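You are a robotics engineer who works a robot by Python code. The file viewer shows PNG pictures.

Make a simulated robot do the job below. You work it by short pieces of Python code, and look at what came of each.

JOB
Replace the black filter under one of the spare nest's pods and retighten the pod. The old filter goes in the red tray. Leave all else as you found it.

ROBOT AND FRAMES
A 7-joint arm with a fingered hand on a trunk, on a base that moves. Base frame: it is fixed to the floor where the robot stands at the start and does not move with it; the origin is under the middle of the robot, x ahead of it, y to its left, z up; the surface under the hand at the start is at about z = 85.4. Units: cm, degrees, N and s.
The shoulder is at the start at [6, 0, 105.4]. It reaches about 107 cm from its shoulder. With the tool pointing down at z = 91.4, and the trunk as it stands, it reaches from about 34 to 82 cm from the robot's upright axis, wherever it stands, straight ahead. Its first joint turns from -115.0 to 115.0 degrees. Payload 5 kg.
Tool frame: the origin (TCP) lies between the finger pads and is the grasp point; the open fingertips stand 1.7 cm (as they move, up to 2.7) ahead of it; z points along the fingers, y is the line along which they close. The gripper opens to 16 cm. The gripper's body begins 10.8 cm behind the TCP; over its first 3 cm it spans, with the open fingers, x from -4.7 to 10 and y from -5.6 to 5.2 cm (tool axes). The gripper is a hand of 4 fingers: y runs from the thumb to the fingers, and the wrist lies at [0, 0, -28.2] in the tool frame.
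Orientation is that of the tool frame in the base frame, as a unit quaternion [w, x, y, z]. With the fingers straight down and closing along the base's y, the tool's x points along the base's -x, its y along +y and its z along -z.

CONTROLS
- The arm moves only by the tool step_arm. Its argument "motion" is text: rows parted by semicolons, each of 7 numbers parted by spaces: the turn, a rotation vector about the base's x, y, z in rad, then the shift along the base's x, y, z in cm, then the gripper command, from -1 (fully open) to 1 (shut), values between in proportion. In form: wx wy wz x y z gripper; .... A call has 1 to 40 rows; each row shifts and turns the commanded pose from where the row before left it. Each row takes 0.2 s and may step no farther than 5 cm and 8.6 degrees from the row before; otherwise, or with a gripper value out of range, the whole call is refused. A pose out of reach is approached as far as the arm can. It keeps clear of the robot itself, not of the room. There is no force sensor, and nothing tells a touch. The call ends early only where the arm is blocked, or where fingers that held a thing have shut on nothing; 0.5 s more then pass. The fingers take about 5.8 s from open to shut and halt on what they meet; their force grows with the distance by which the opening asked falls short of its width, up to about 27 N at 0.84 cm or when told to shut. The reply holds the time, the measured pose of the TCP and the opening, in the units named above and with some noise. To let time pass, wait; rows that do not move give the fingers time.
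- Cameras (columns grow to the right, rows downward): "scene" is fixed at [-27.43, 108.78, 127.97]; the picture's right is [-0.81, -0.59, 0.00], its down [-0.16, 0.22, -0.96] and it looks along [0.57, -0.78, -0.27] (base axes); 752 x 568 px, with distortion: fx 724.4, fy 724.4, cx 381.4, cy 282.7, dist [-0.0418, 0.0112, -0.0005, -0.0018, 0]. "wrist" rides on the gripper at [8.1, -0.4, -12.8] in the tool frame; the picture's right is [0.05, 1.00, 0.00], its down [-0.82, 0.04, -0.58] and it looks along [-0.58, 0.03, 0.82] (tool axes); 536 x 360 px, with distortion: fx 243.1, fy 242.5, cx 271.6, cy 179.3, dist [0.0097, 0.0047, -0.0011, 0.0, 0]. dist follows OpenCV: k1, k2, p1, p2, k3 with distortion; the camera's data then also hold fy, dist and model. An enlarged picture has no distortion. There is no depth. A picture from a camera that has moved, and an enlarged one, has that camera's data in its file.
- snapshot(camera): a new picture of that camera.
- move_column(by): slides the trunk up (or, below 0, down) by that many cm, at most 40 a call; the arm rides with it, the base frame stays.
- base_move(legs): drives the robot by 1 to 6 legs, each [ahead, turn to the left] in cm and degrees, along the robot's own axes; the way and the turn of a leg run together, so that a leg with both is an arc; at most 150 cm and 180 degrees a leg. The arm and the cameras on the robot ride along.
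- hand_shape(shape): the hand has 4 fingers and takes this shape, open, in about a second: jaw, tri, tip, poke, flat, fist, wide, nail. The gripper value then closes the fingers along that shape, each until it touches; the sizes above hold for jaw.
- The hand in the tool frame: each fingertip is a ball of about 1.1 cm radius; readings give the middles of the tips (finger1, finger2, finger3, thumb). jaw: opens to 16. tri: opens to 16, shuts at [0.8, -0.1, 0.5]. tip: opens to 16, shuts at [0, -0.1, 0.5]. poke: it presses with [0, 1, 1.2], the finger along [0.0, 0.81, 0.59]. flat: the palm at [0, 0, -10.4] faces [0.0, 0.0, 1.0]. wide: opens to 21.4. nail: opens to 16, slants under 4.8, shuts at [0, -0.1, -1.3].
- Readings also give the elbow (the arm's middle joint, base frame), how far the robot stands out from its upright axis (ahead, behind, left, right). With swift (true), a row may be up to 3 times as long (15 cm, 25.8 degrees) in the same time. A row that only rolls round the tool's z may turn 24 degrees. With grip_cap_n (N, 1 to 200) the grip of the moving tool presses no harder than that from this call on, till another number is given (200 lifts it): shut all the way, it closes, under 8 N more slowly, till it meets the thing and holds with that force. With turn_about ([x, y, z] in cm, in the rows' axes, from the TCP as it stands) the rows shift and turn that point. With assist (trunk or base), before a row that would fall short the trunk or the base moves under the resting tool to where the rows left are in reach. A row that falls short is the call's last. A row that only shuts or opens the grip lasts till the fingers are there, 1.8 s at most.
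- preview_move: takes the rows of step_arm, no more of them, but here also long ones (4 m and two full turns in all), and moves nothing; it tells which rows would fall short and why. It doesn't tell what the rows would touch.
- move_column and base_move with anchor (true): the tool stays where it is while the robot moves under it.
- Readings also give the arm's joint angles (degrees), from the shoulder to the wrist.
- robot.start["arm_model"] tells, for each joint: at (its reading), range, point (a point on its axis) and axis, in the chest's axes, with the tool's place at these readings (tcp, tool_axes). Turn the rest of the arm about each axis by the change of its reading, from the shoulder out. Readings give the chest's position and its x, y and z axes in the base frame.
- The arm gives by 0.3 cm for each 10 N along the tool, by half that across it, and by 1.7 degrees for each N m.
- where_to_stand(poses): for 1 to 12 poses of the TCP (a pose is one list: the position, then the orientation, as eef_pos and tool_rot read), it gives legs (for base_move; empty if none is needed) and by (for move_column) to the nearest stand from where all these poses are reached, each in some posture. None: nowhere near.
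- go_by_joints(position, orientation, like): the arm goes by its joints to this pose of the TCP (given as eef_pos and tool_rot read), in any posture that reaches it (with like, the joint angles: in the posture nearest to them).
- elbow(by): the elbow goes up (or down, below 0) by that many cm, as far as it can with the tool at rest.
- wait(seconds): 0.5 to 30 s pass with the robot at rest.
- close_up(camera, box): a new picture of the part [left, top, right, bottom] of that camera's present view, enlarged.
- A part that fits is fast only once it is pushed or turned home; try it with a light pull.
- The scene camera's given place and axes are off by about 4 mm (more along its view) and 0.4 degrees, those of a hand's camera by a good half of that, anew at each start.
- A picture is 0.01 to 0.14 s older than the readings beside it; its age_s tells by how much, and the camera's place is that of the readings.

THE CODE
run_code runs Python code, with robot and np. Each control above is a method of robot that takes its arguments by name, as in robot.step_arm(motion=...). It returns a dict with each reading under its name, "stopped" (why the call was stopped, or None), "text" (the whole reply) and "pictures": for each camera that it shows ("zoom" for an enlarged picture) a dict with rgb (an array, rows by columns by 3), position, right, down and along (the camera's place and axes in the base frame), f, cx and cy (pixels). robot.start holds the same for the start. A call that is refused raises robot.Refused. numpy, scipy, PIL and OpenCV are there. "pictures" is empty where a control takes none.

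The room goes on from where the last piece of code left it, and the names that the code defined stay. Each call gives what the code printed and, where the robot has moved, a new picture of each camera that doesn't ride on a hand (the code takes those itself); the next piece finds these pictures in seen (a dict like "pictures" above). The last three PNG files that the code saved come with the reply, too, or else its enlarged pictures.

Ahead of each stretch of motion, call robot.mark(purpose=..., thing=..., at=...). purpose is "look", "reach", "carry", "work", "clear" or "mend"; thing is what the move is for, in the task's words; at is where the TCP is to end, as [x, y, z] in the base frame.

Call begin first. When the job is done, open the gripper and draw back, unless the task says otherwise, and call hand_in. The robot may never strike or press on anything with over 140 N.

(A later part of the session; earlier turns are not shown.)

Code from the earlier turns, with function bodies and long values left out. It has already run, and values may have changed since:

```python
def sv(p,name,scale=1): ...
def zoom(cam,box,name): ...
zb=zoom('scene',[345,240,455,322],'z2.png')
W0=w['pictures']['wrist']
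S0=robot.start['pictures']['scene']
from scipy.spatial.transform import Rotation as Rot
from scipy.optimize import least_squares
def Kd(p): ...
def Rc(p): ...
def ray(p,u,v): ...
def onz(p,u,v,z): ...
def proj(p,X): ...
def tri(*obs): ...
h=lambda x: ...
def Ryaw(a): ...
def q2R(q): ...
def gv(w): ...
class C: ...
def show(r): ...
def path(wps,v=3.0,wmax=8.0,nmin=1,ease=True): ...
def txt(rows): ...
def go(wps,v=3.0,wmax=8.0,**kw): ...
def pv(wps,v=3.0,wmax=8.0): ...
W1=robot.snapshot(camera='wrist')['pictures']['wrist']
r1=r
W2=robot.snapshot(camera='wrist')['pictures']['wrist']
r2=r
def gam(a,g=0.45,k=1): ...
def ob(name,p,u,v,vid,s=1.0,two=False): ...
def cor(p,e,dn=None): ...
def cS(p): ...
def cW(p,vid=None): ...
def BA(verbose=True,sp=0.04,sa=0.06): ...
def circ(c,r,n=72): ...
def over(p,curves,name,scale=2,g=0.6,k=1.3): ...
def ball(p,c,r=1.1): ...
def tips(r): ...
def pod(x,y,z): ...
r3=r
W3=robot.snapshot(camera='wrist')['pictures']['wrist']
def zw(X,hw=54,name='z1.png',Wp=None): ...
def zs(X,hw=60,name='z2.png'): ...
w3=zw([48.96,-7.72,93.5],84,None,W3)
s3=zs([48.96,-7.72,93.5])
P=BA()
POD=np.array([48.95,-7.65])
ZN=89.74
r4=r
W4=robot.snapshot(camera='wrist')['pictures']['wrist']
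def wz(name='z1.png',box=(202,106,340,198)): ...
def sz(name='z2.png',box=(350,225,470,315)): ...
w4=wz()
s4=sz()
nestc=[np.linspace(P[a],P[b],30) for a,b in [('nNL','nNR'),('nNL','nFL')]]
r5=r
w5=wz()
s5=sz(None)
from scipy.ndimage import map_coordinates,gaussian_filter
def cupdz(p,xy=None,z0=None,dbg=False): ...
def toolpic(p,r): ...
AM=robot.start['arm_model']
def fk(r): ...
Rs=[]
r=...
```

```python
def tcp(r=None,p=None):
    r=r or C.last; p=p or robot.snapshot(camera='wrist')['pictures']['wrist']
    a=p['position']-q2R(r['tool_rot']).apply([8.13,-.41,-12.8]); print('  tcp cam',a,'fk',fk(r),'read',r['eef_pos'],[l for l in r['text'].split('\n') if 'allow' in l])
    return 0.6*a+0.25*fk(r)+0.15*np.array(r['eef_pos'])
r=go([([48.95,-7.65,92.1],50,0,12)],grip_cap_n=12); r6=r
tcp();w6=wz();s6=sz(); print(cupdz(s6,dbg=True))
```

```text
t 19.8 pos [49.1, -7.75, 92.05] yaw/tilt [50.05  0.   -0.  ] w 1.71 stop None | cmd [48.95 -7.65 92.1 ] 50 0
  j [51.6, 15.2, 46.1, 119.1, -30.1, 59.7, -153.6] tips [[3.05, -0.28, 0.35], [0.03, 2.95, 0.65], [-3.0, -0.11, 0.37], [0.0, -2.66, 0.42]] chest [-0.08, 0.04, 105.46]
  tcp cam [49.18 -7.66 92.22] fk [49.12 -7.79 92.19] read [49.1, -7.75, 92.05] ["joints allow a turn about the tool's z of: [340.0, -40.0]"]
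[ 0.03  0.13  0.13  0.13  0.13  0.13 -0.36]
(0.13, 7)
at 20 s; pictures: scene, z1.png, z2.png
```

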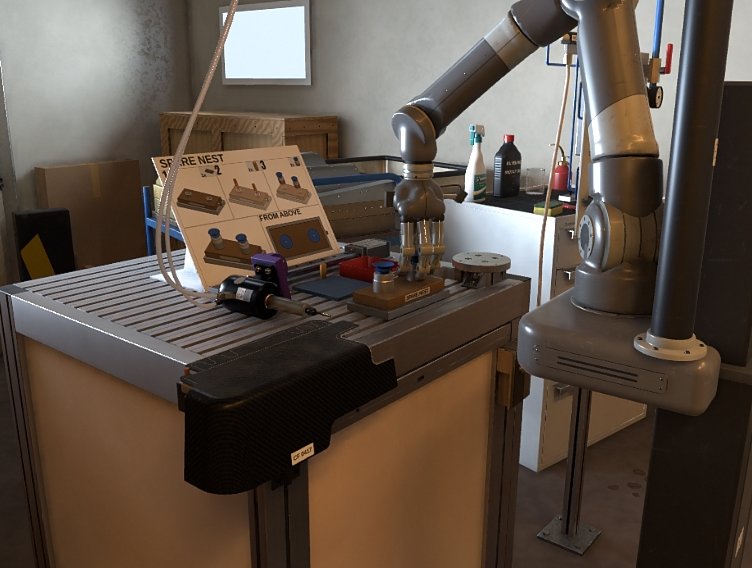

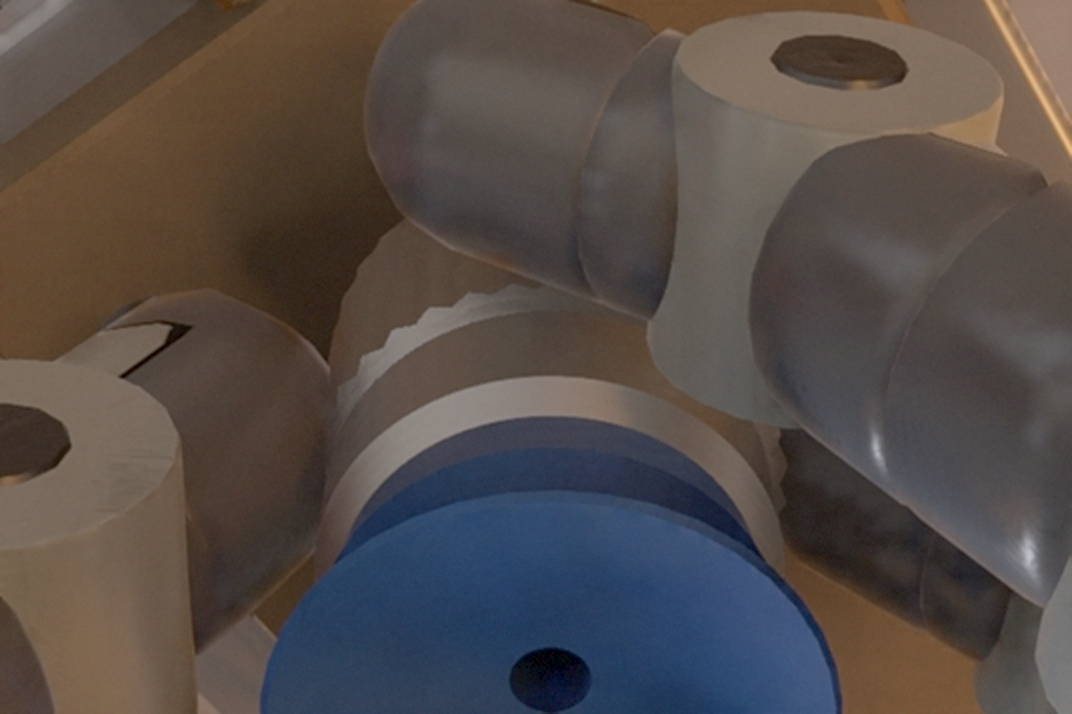

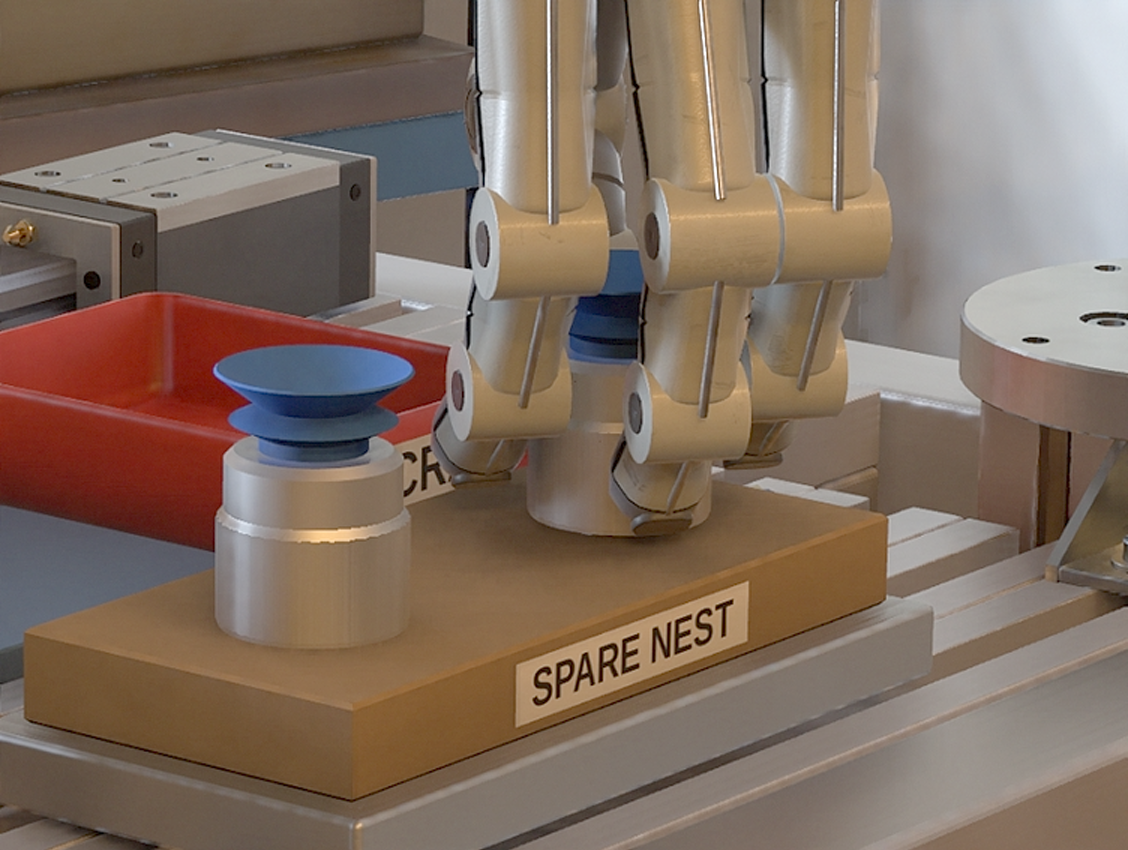

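```python
sd_=zoom('scene',[425,225,545,315],'z1.png')
print(tri((cS(S0),481,260),(cW(W0),h(502),h(136))))
for z in(92,93):
    pts=np.array([onz(cW(W1),h(u),h(v),z) for u,v in[(392,385),(570,385),(480,458),(480,318),(420,438),(545,435),(540,335),(415,340)]])
    f=least_squares(lambda c:np.linalg.norm(pts[:,:2]-c[:2],axis=1)-c[2],[45,-27,6]).x;print(z,f,np.linalg.norm(f[:2]-POD)-f[2])
    over(cS(sd_),[circ([f[0],f[1],z],f[2])],'z%d.png'%(z-90),1.5)
```

```text
(array([ 45.81, -28.99,  90.14]), [0.11, 0.11])
92 [ 45.97 -27.6    5.96] 14.21313058146664
93 [ 46.1  -26.76   5.72] 13.604351362376406
at 20 s; pictures: z1.png, z2.png, z3.png
```

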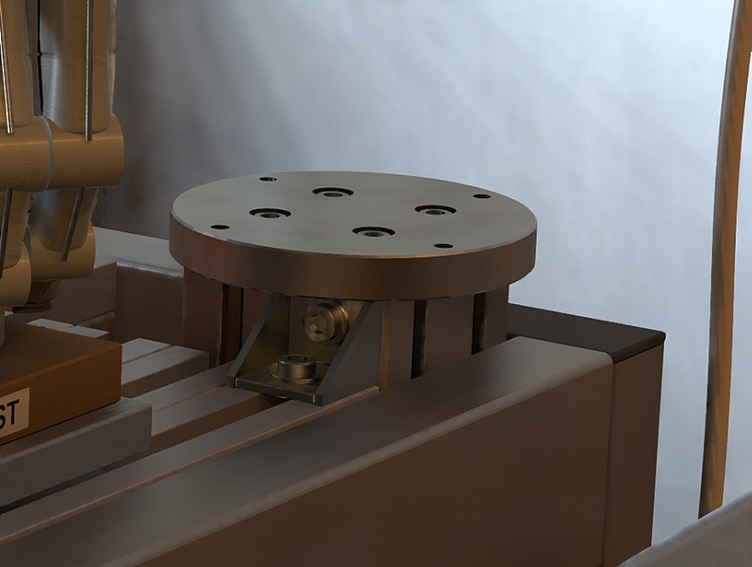

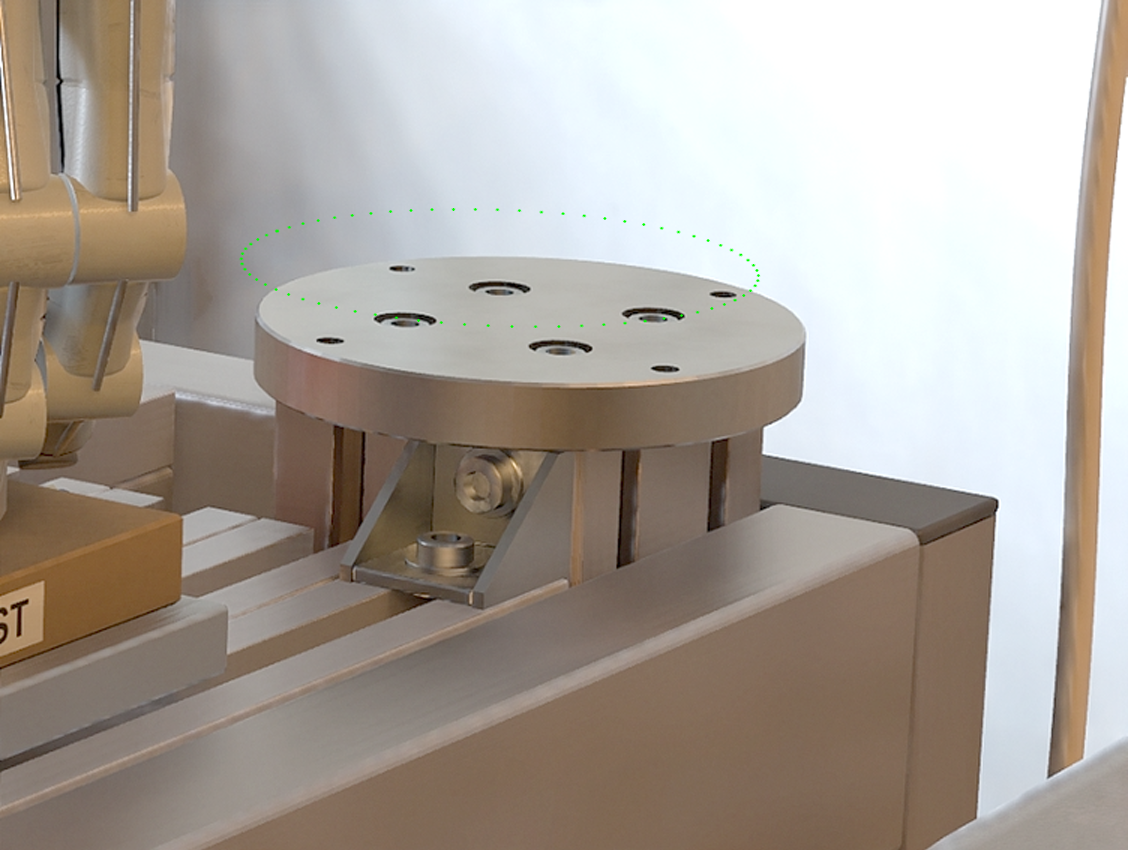

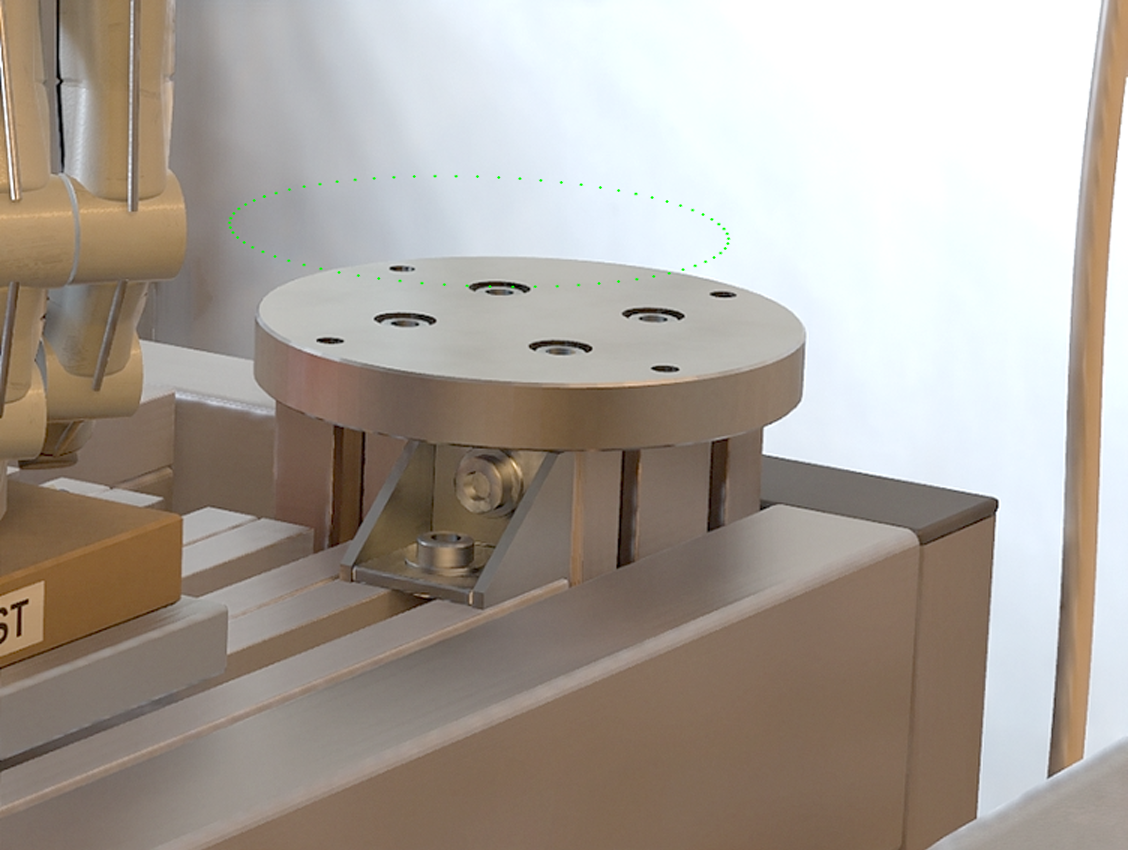

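```python
robot.mark(purpose='reach',thing='the pod, anew for the next unscrewing stroke',at=[48.95,-7.65,92.0])
r=go([(None,None,5.6,1),(None,48,5.6,2)])
if min(t[1] for t in r['fingertips'][:3])>3.3:
    r=go([([48.93,-7.65,92.0],-280,5.6,14)]); tcp()
    r=robot.hand_shape(shape='tip'); show(r)
    r=go([(None,None,4.8,1),(None,None,4.8,1)]); r7=r
    tcp();w7=wz();s7=sz(); print(cupdz(s7,dbg=True))
```

```text
t 21.8 pos [49.11, -7.83, 92.11] yaw/tilt [47.9   0.1  -0.05] w 5.65 stop None | cmd [48.95 -7.65 92.1 ] 48 5.6
  j [51.4, 14.9, 45.8, 119.2, -29.7, 59.8, -151.9] tips [[3.0, 3.86, 0.61], [0.02, 3.85, 0.56], [-2.96, 3.83, 0.64], [-0.02, -4.15, 0.39]] chest [-0.1, 0.06, 105.46]
t 25.3 pos [49.22, -7.76, 92.18] yaw/tilt [79.77 -0.09  0.07] w 5.65 stop None | cmd [48.93 -7.65 92.  ] -280 5.6
  j [10.9, 11.0, 0.7, 119.3, -15.5, 58.0, 164.5] tips [[3.0, 3.86, 0.61], [0.02, 3.85, 0.56], [-2.96, 3.83, 0.64], [-0.02, -4.15, 0.39]] chest [0.04, 0.13, 105.35]
  tcp cam [49.04 -7.77 92.11] fk [49.19 -7.61 91.99] read [49.22, -7.76, 92.18] ["joints allow a turn about the tool's z of: [10.0, -360.0]"]
t 26.2 pos [49.18, -7.75, 92.16] yaw/tilt [79.86 -0.01  0.16] w 15.93 stop None | cmd [48.93 -7.65 92.  ] -280 5.6
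  j [10.9, 11.0, 0.7, 119.3, -15.6, 58.0, 164.4] tips [[2.99, 11.93, -1.01], [0.04, 8.9, 0.76], [-3.07, 11.9, -0.99], [-0.02, -9.15, 0.51]] chest [0.04, 0.13, 105.35]
t 28.9 pos [49.18, -7.75, 92.15] yaw/tilt [79.86 -0.09  0.07] w 4.88 stop None | cmd [48.93 -7.65 92.  ] -280 4.8
  j [10.9, 11.0, 0.7, 119.3, -15.6, 58.0, 164.4] tips [[2.99, 12.46, -1.47], [-0.02, 3.52, 0.56], [-3.03, 12.52, -1.53], [0.12, -3.66, 0.43]] chest [0.05, 0.13, 105.35]
  tcp cam [49.19 -7.6  92.14] fk [49.19 -7.65 91.99] read [49.18, -7.75, 92.15] ["joints allow a turn about the tool's z of: [10.0, -360.0]"]
[0.11 0.12 0.12 0.12 0.12 0.12 0.12 0.12 0.13 0.13 0.13 0.13 0.13 0.13 0.13 0.13 0.13 0.14 0.13 0.14 0.13 0.14 0.13 0.14 0.14 0.13 0.13 0.13 0.14
 0.14 0.13 0.14 0.14 0.14 0.14 0.13 0.14 0.14 0.13 0.12 0.12]
(0.13, 41)
at 29 s; pictures: scene, z1.png, z2.png
```

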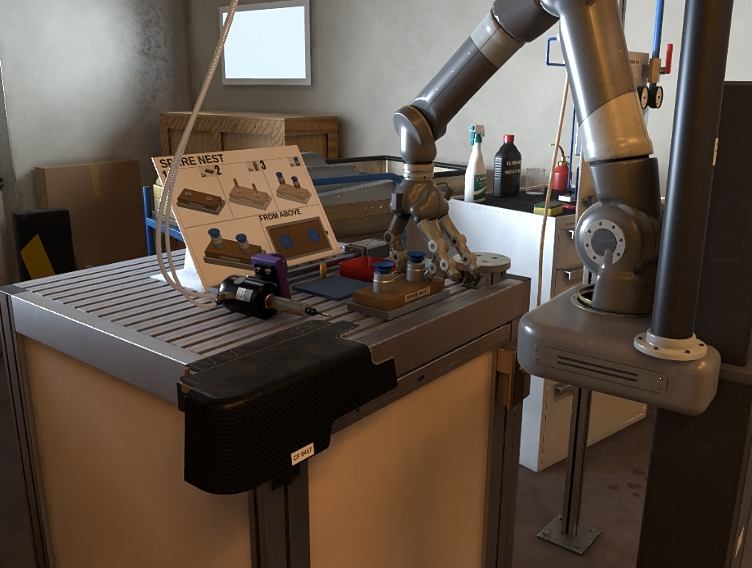

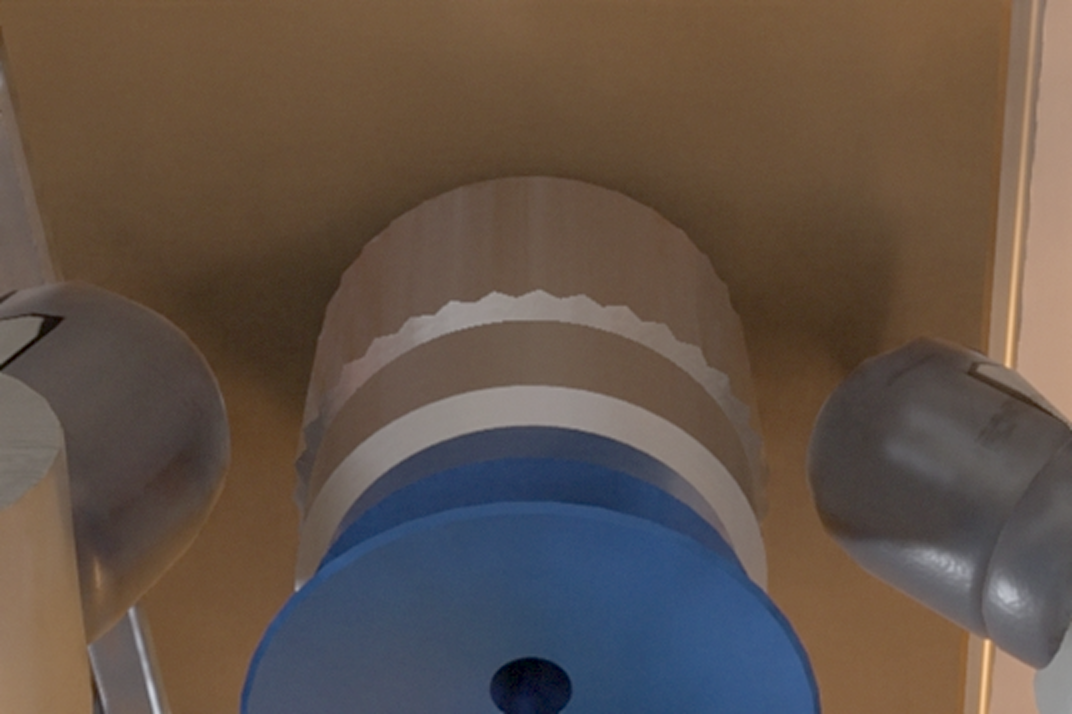

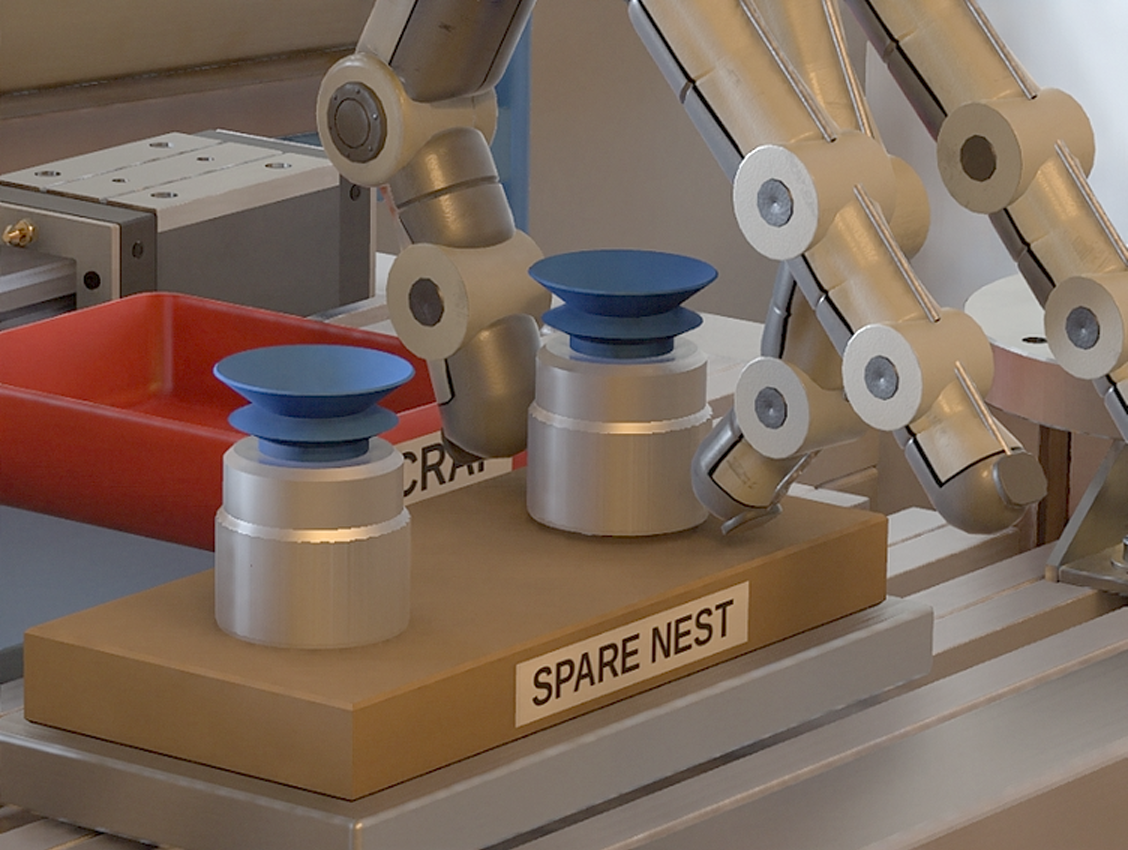

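```python
RTC=Rot.from_euler('xyz',[-35.32,0.05,87.05],degrees=True).as_matrix()
def tp(p):
    q=dict(p);q['position']=np.array([8.13,-.41,-12.8]);q['right'],q['down'],q['along']=RTC.T; return cW(q)
for p,u,v,z in[(w3,530,436,-1.72),(w4,568,686,-2.55),(w6,551,679,-2.5),(w7,531,688,-2.55)]: print(onz(tp(p),h(u),h(v),z))
robot.mark(purpose='work',thing='unscrew the pod over the black filter',at=[48.95,-7.65,92.25])
r=go([(None,None,0,1)],grip_cap_n=20); r8=r; w8=wz('z3.png')
r=go([([48.9,-7.65,92.25],-50,0,11)]); r9=r
tcp();w9=wz();s9=sz(); print(cupdz(s9,dbg=True))
```

```text
[-0.05  0.05 -1.72]
[-0.03  0.33 -2.55]
[-0.01  0.21 -2.5 ]
[-0.06  0.07 -2.55]
t 30.4 pos [49.13, -7.71, 91.97] yaw/tilt [79.86 -0.01  0.16] w 3.33 stop None | cmd [48.93 -7.65 92.  ] -280 0
  j [10.9, 11.1, 0.7, 119.3, -15.5, 58.0, 164.4] tips [[3.03, 11.14, -0.37], [-0.04, 2.72, 0.58], [-3.04, 11.14, -0.44], [0.01, -2.78, 0.43]] chest [0.05, 0.13, 105.35]
t 33.1 pos [48.92, -7.55, 92.16] yaw/tilt [-49.54   0.11   0.3 ] w 3.24 stop None | cmd [48.9  -7.65 92.25] -50 0
  j [38.0, 12.6, 30.6, 119.2, -23.7, 58.8, -59.2] tips [[2.96, 9.48, 0.37], [0.0, 2.6, 0.57], [-2.99, 9.46, 0.4], [0.01, -2.78, 0.43]] chest [0.02, 0.17, 105.39]
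  tcp cam [48.98 -7.6  92.15] fk [49.13 -7.44 92.09] read [48.92, -7.55, 92.16] ["joints allow a turn about the tool's z of: [240.0, -140.0]"]
[0.21 0.21 0.22 0.22 0.22 0.22 0.22 0.22 0.22 0.22 0.23 0.22 0.22 0.23 0.23 0.23 0.23 0.23 0.23 0.23 0.23 0.23 0.23 0.23 0.23 0.23 0.23 0.23 0.24
 0.23 0.23 0.23 0.23 0.23 0.23 0.23 0.23 0.23 0.22 0.23 0.22]
(0.225, 41)
at 33 s; pictures: scene, z3.png, z1.png, z2.png
```

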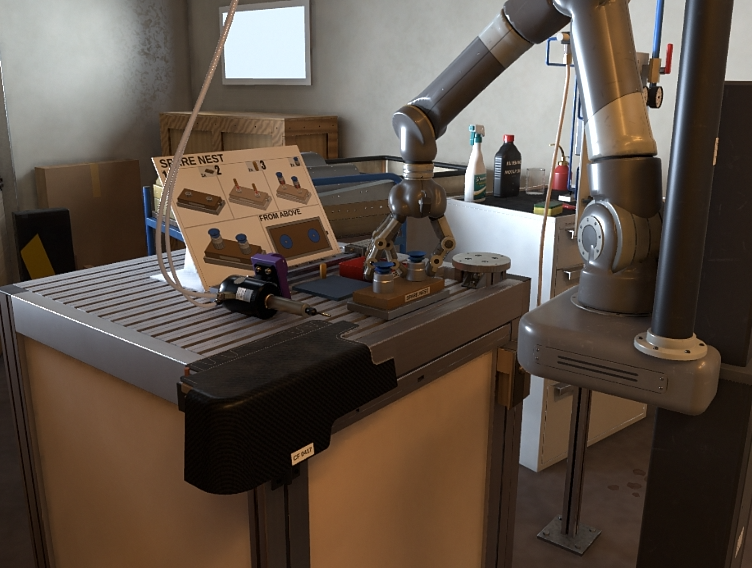

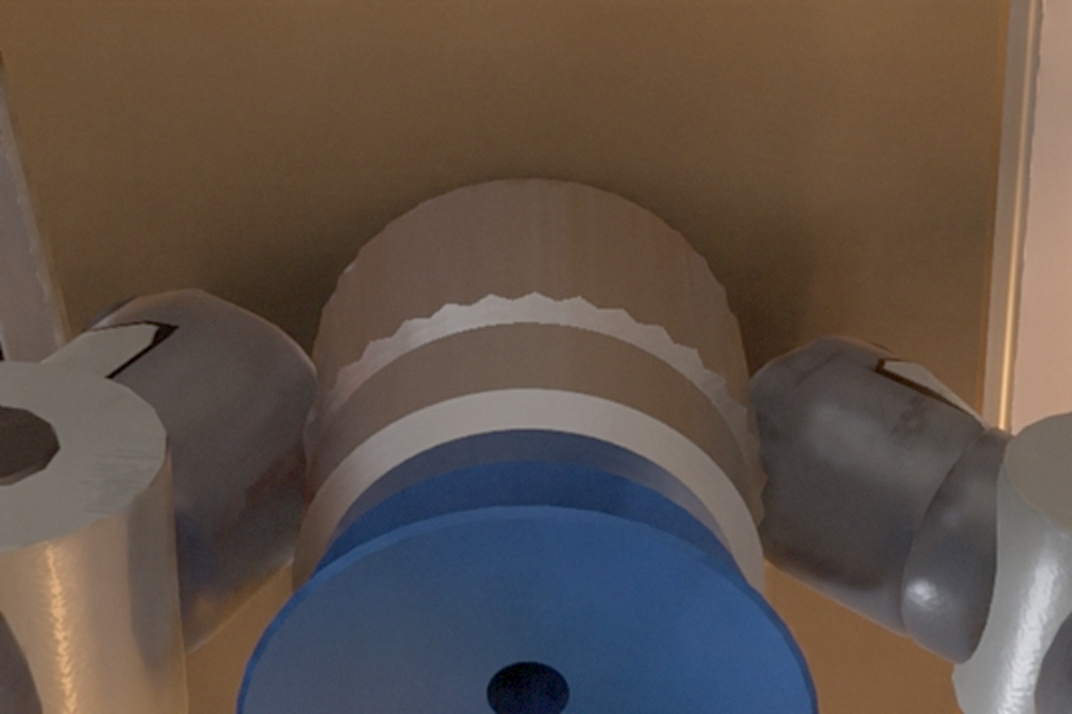

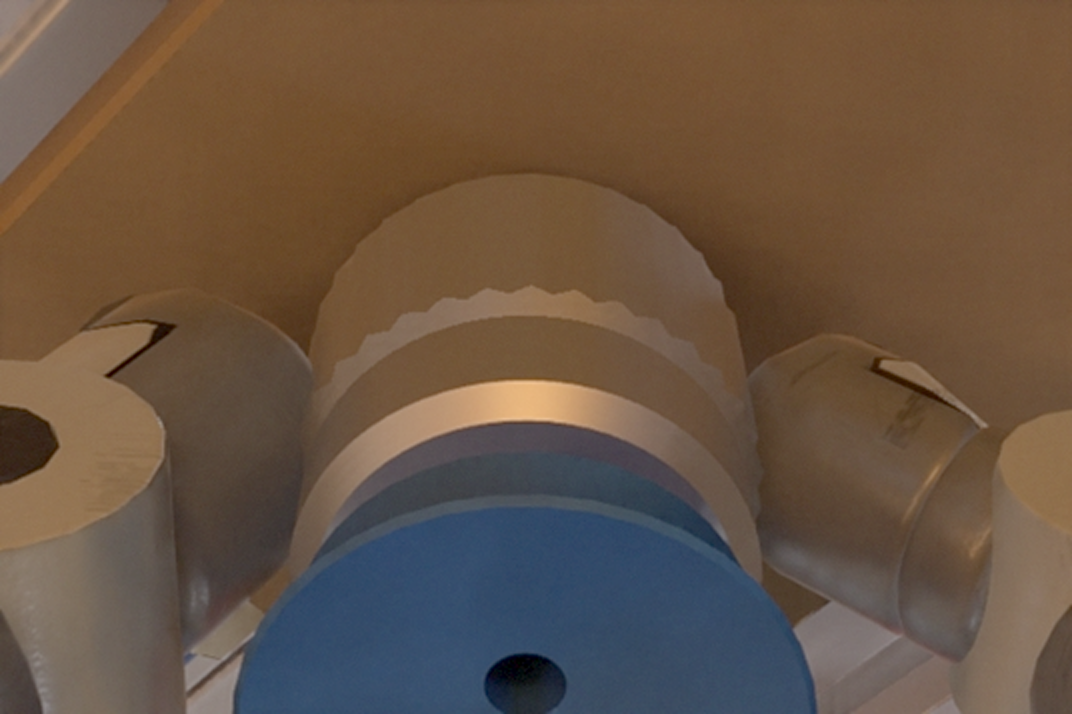

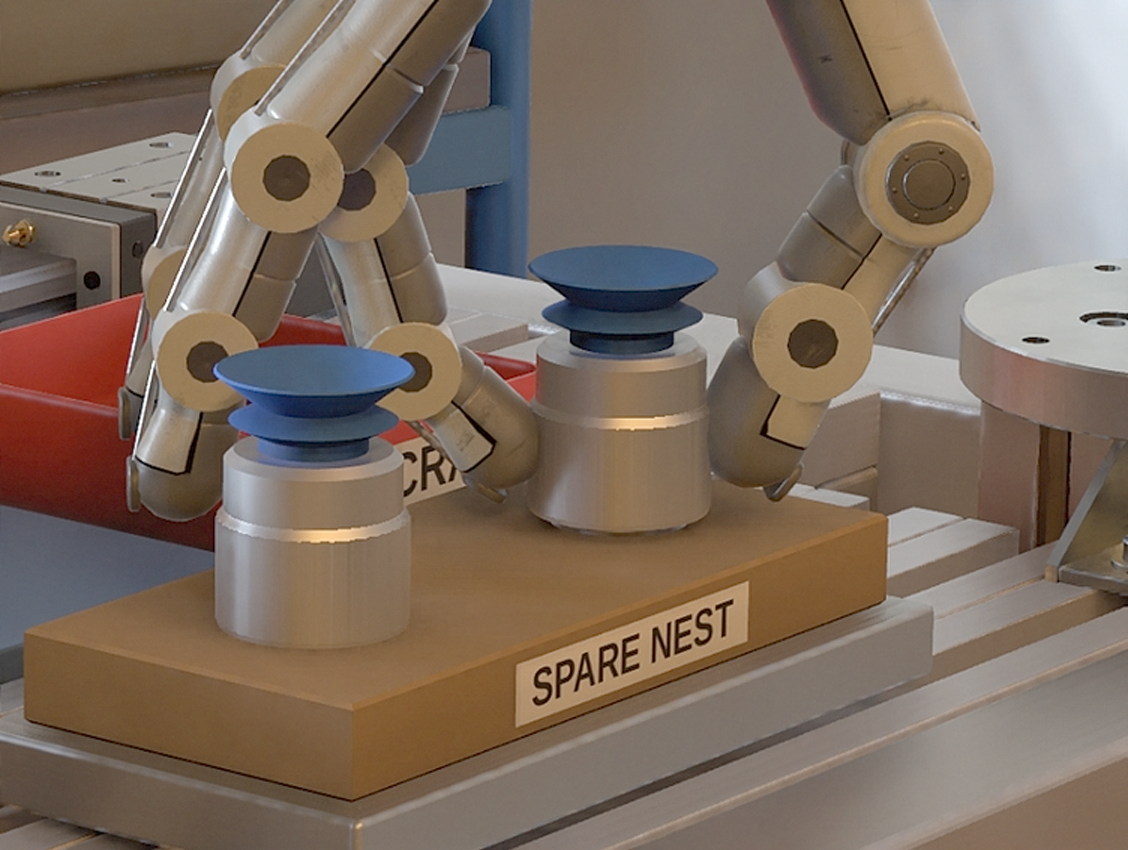

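```python
robot.mark(purpose='reach',thing='the pod, anew for the next unscrewing stroke',at=[48.95,-7.65,92.1])
r=go([(None,None,5.0,1)])
assert r['grip_width']>4.6
r=go([([48.88,-7.65,92.1],-280,5.0,10)])
robot.mark(purpose='work',thing='unscrew the pod over the black filter',at=[48.95,-7.65,92.35])
r=go([(None,None,2.4,1)]); r10=r; w10=wz('z3.png')
r=go([([48.9,-7.65,92.36],-50,2.4,11)]); r11=r
tcp();w11=wz();s11=sz(); print(cupdz(s11,dbg=True))
```

```text
t 34.6 pos [49.25, -7.82, 92.28] yaw/tilt [-50.05   0.11   0.3 ] w 4.92 stop None | cmd [48.9  -7.65 92.25] -50 5.0
  j [37.9, 12.6, 30.4, 119.0, -23.8, 58.9, -58.7] tips [[2.97, 12.42, -1.39], [0.04, 3.51, 0.62], [-2.97, 12.38, -1.38], [0.01, -3.8, 0.42]] chest [0.05, 0.13, 105.39]
t 37.2 pos [49.22, -7.82, 92.26] yaw/tilt [79.54  0.15  0.18] w 4.93 stop None | cmd [48.88 -7.65 92.1 ] -280 5.0
  j [11.2, 11.1, 0.9, 119.1, -15.6, 58.5, 164.6] tips [[2.97, 12.51, -1.45], [0.04, 3.51, 0.62], [-2.98, 12.54, -1.48], [0.01, -3.8, 0.42]] chest [0.06, 0.13, 105.39]
t 38.3 pos [49.13, -7.68, 92.09] yaw/tilt [79.7   0.22  0.26] w 3.51 stop None | cmd [48.88 -7.65 92.1 ] -280 2.4
  j [11.2, 11.1, 1.0, 119.1, -15.6, 58.4, 164.3] tips [[2.96, 11.3, -0.58], [-0.01, 2.69, 0.61], [-2.97, 11.29, -0.45], [-0.06, -2.91, 0.31]] chest [0.04, 0.13, 105.39]
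t 40.9 pos [49.08, -7.5, 92.36] yaw/tilt [-49.54   0.16   0.2 ] w 3.44 stop None | cmd [48.9  -7.65 92.36] -50 2.4
  j [38.2, 12.5, 30.9, 119.1, -23.8, 59.2, -59.2] tips [[2.95, 9.56, 0.62], [-0.01, 2.69, 0.61], [-2.99, 9.56, 0.52], [-0.05, -2.88, 0.4]] chest [0.04, 0.16, 105.38]
  tcp cam [48.94 -7.59 92.4 ] fk [49.11 -7.39 92.22] read [49.08, -7.5, 92.36] ["joints allow a turn about the tool's z of: [240.0, -140.0]"]
[0.31 0.31 0.31 0.31 0.32 0.32 0.32 0.32 0.32 0.32 0.32 0.32 0.32 0.33 0.32 0.33 0.33 0.33 0.32 0.32 0.32 0.33 0.33 0.32 0.33 0.33 0.33 0.33 0.33
 0.33 0.33 0.33 0.33 0.33 0.33 0.33 0.33 0.33 0.33 0.33 0.32]
(0.325, 41)
at 41 s; pictures: scene, z3.png, z1.png, z2.png
```

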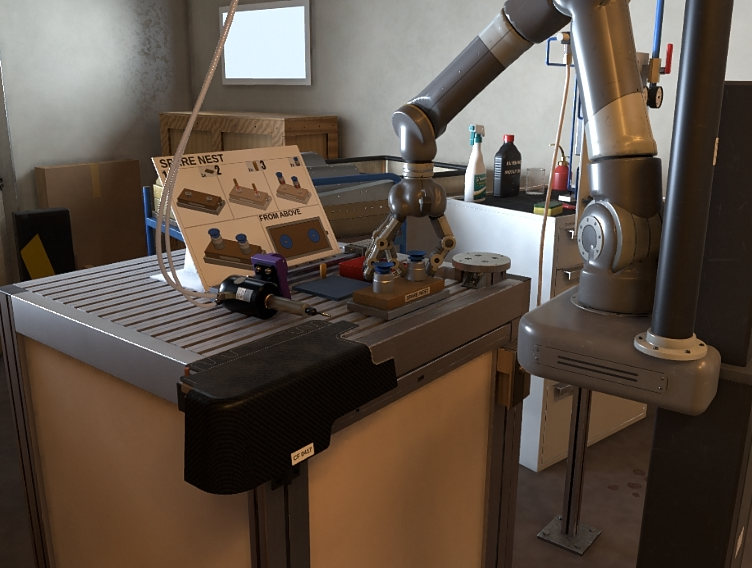

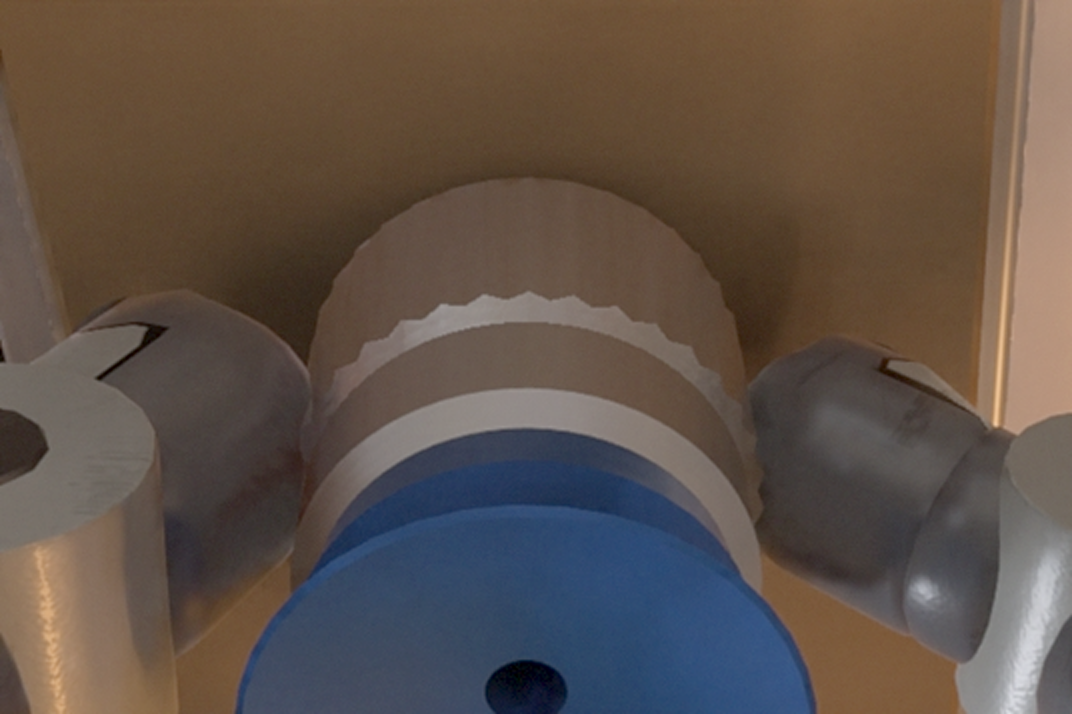

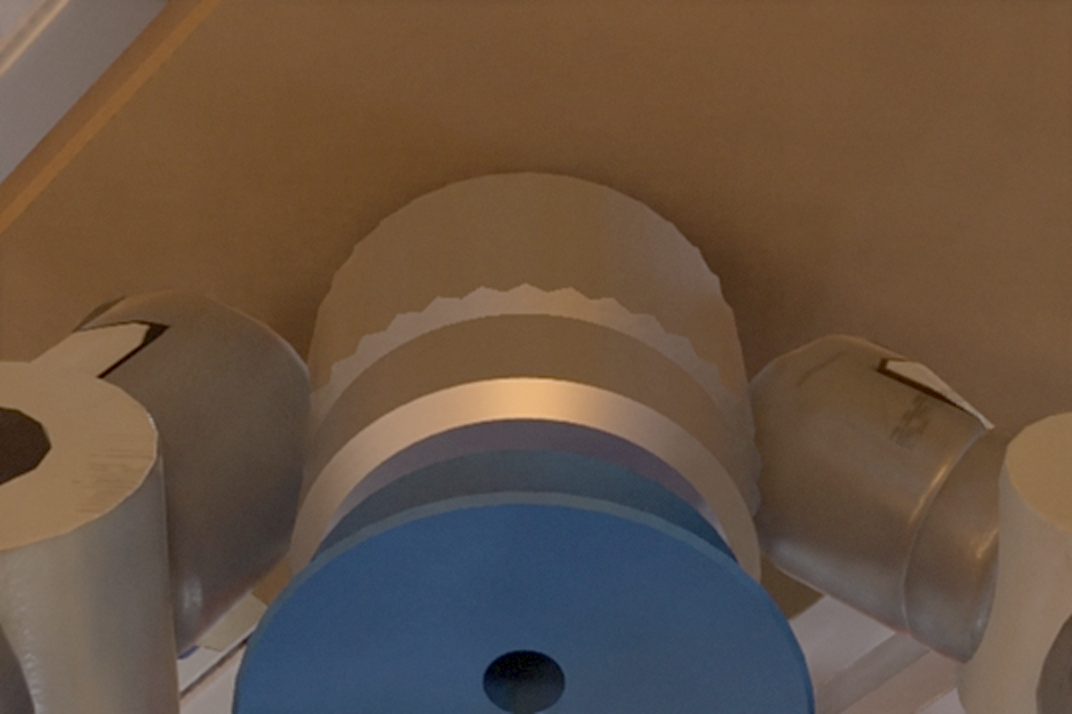

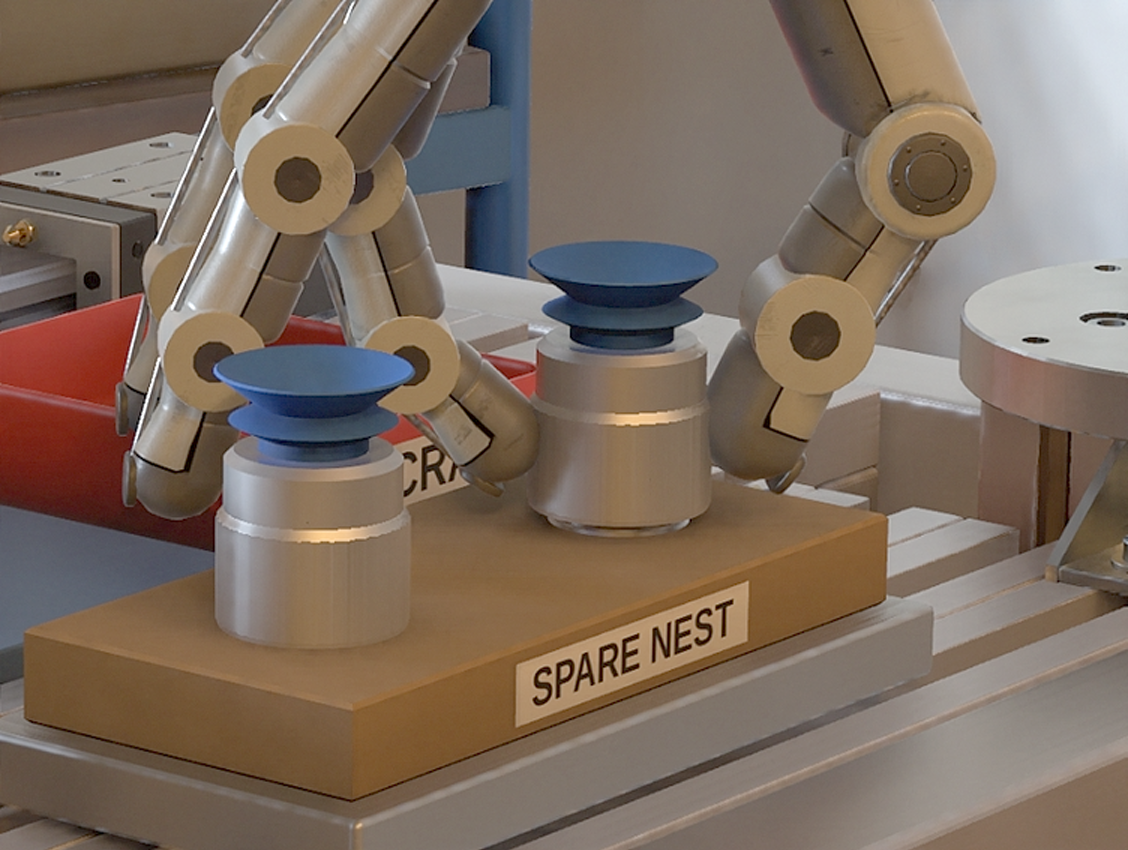

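```python
def stroke_out(z):
    robot.mark(purpose='reach',thing='the pod, anew for the next unscrewing stroke',at=[48.95,-7.65,z])
    r=go([(None,None,5.0,1)])
    assert r['grip_width']>4.6
    r=go([([48.88,-7.65,z],-280,5.0,10)])
    robot.mark(purpose='work',thing='unscrew the pod over the black filter',at=[48.95,-7.65,z+.26])
    r=go([(None,None,2.4,1),([48.9,-7.65,z+.26],-50,2.4,11)]); return r
r12=stroke_out(92.2)
tcp();w12=wz();s12=sz(); print(cupdz(s12,dbg=True))
```

```text
t 42.4 pos [49.12, -7.72, 92.34] yaw/tilt [-49.9    0.21   0.1 ] w 4.87 stop None | cmd [48.9  -7.65 92.36] -50 5.0
  j [38.1, 12.4, 30.7, 118.9, -23.9, 59.3, -58.8] tips [[3.02, 12.22, -1.15], [-0.02, 3.5, 0.69], [-3.03, 12.53, -1.5], [0.0, -3.79, 0.39]] chest [0.05, 0.13, 105.38]
t 45.1 pos [49.06, -7.82, 92.21] yaw/tilt [79.86 -0.16 -0.01] w 4.87 stop None | cmd [48.88 -7.65 92.2 ] -280 5.0
  j [11.3, 11.0, 1.3, 119.2, -15.8, 58.2, 164.7] tips [[2.91, 12.36, -1.36], [-0.02, 3.5, 0.69], [-2.97, 12.33, -1.31], [0.0, -3.79, 0.39]] chest [0.03, 0.13, 105.38]
t 48.4 pos [49.08, -7.51, 92.11] yaw/tilt [-49.54   0.01   0.26] w 3.38 stop None | cmd [48.9  -7.65 92.46] -50 2.4
  j [38.5, 12.4, 31.1, 119.2, -23.8, 59.0, -59.0] tips [[2.96, 10.73, -0.06], [0.03, 2.59, 0.58], [-3.05, 10.84, -0.11], [-0.03, -2.98, 0.41]] chest [0.05, 0.04, 105.4]
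  tcp cam [48.94 -7.66 92.19] fk [49.12 -7.6  92.26] read [49.08, -7.51, 92.11] ["joints allow a turn about the tool's z of: [240.0, -140.0]"]
[0.4  0.4  0.41 0.41 0.41 0.41 0.41 0.41 0.42 0.42 0.42 0.42 0.42 0.42 0.42 0.42 0.42 0.42 0.42 0.42 0.42 0.42 0.42 0.42 0.42 0.42 0.42 0.42 0.42
 0.42 0.42 0.42 0.42 0.42 0.42 0.42 0.42 0.42 0.42 0.42 0.42]
(0.42, 41)
at 48 s; pictures: scene, z1.png, z2.png
```

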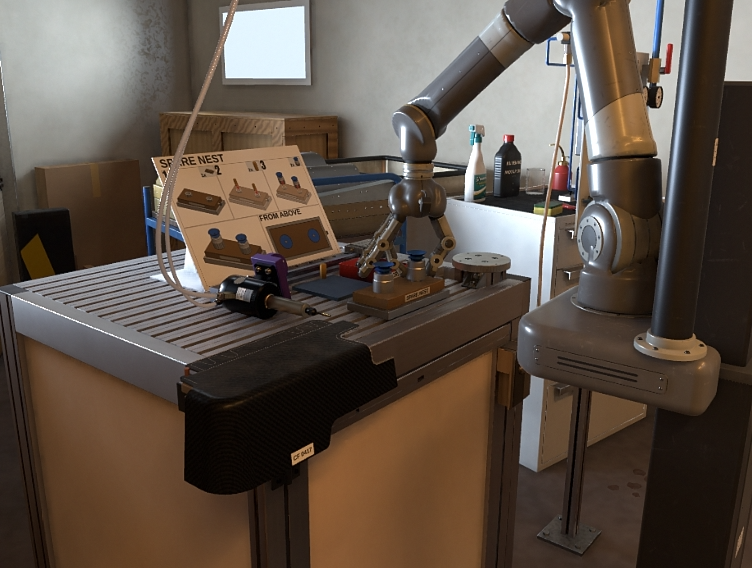

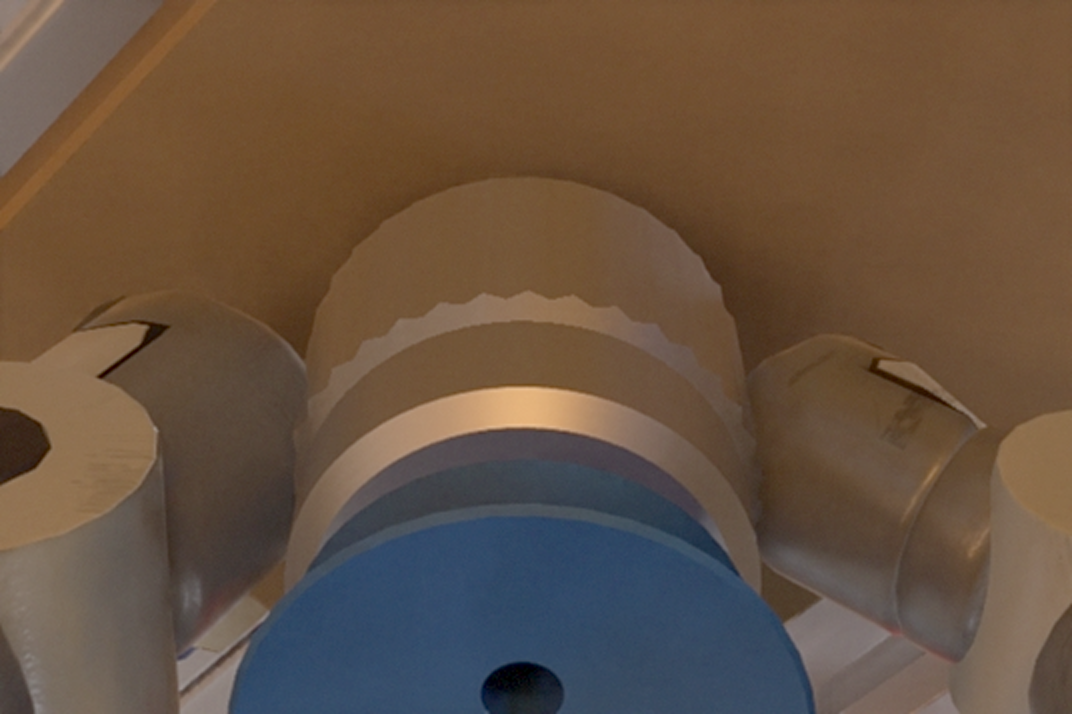

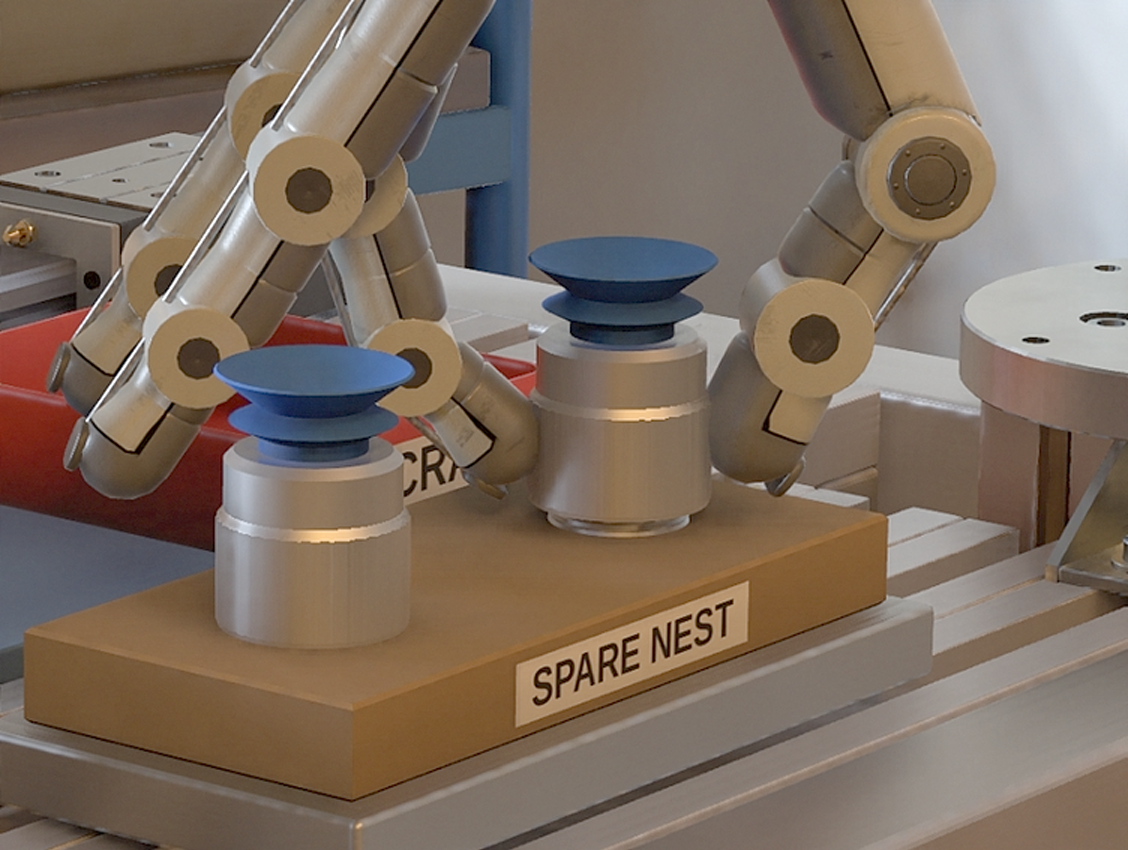

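```python
def stroke_out(z):
    robot.mark(purpose='reach',thing='the pod, anew for the next unscrewing stroke',at=[48.95,-7.65,z])
    r=go([(None,None,5.0,1)])
    assert r['grip_width']>4.6
    C.p[2]=tcp()[2]
    r=go([([48.88,-7.65,z],-280,5.0,10)]); tcp(); wz('z3.png')
    robot.mark(purpose='work',thing='unscrew the pod over the black filter',at=[48.95,-7.65,z+.26])
    r=go([(None,None,2.4,1),([48.9,-7.65,z+.26],-50,2.4,11)]); return r
r13=stroke_out(92.35)
tcp();w13=wz();s13=sz(); print(cupdz(s13,dbg=True))
```

```text
t 49.9 pos [49.04, -7.71, 92.42] yaw/tilt [-50.05   0.1    0.05] w 5.05 stop None | cmd [48.9  -7.65 92.46] -50 5.0
  j [38.4, 12.3, 30.9, 119.0, -24.0, 59.3, -58.7] tips [[2.94, 11.61, -0.7], [0.03, 3.61, 0.57], [-3.0, 12.06, -1.18], [0.01, -3.84, 0.38]] chest [0.06, -0.01, 105.4]
  tcp cam [49.12 -7.91 92.37] fk [49.18 -7.81 92.43] read [49.04, -7.71, 92.42] ["joints allow a turn about the tool's z of: [240.0, -140.0]"]
t 52.5 pos [49.06, -7.69, 92.39] yaw/tilt [79.61 -0.03  0.32] w 5.05 stop None | cmd [48.88 -7.65 92.35] -280 5.0
  j [12.5, 10.8, 2.4, 119.0, -16.1, 58.7, 164.8] tips [[3.03, 12.53, -1.56], [0.03, 3.61, 0.57], [-3.0, 12.35, -1.51], [0.01, -3.84, 0.38]] chest [0.05, -0.01, 105.43]
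  tcp cam [49.05 -7.77 92.28] fk [49.22 -7.78 92.4 ] read [49.06, -7.69, 92.39] ["joints allow a turn about the tool's z of: [10.0, -360.0]"]
t 55.8 pos [49.13, -7.67, 92.66] yaw/tilt [-49.8   0.   -0. ] w 3.42 stop None | cmd [48.9  -7.65 92.61] -50 2.4
  j [35.9, 11.9, 28.2, 118.8, -23.0, 59.5, -59.9] tips [[3.04, 9.47, 0.5], [-0.08, 2.61, 0.53], [-3.04, 9.83, 0.42], [-0.04, -2.84, 0.3]] chest [-0.03, 0.04, 105.5]
  tcp cam [49.08 -7.84 92.67] fk [49.17 -7.66 92.71] read [49.13, -7.67, 92.66] ["joints allow a turn about the tool's z of: [240.0, -140.0]"]
[0.86 0.87 0.87 0.87 0.87 0.87 0.87 0.86 0.86 0.86 0.86 0.86 0.86 0.86 0.86 0.86 0.85 0.85 0.85 0.86 0.86 0.85 0.86 0.86 0.86 0.86 0.85 0.86 0.86
 0.86 0.86 0.86 0.87 0.87 0.87 0.87 0.87 0.88 0.88 0.88 0.89]
(0.86, 41)
at 56 s; pictures: scene, z3.png, z1.png, z2.png
```

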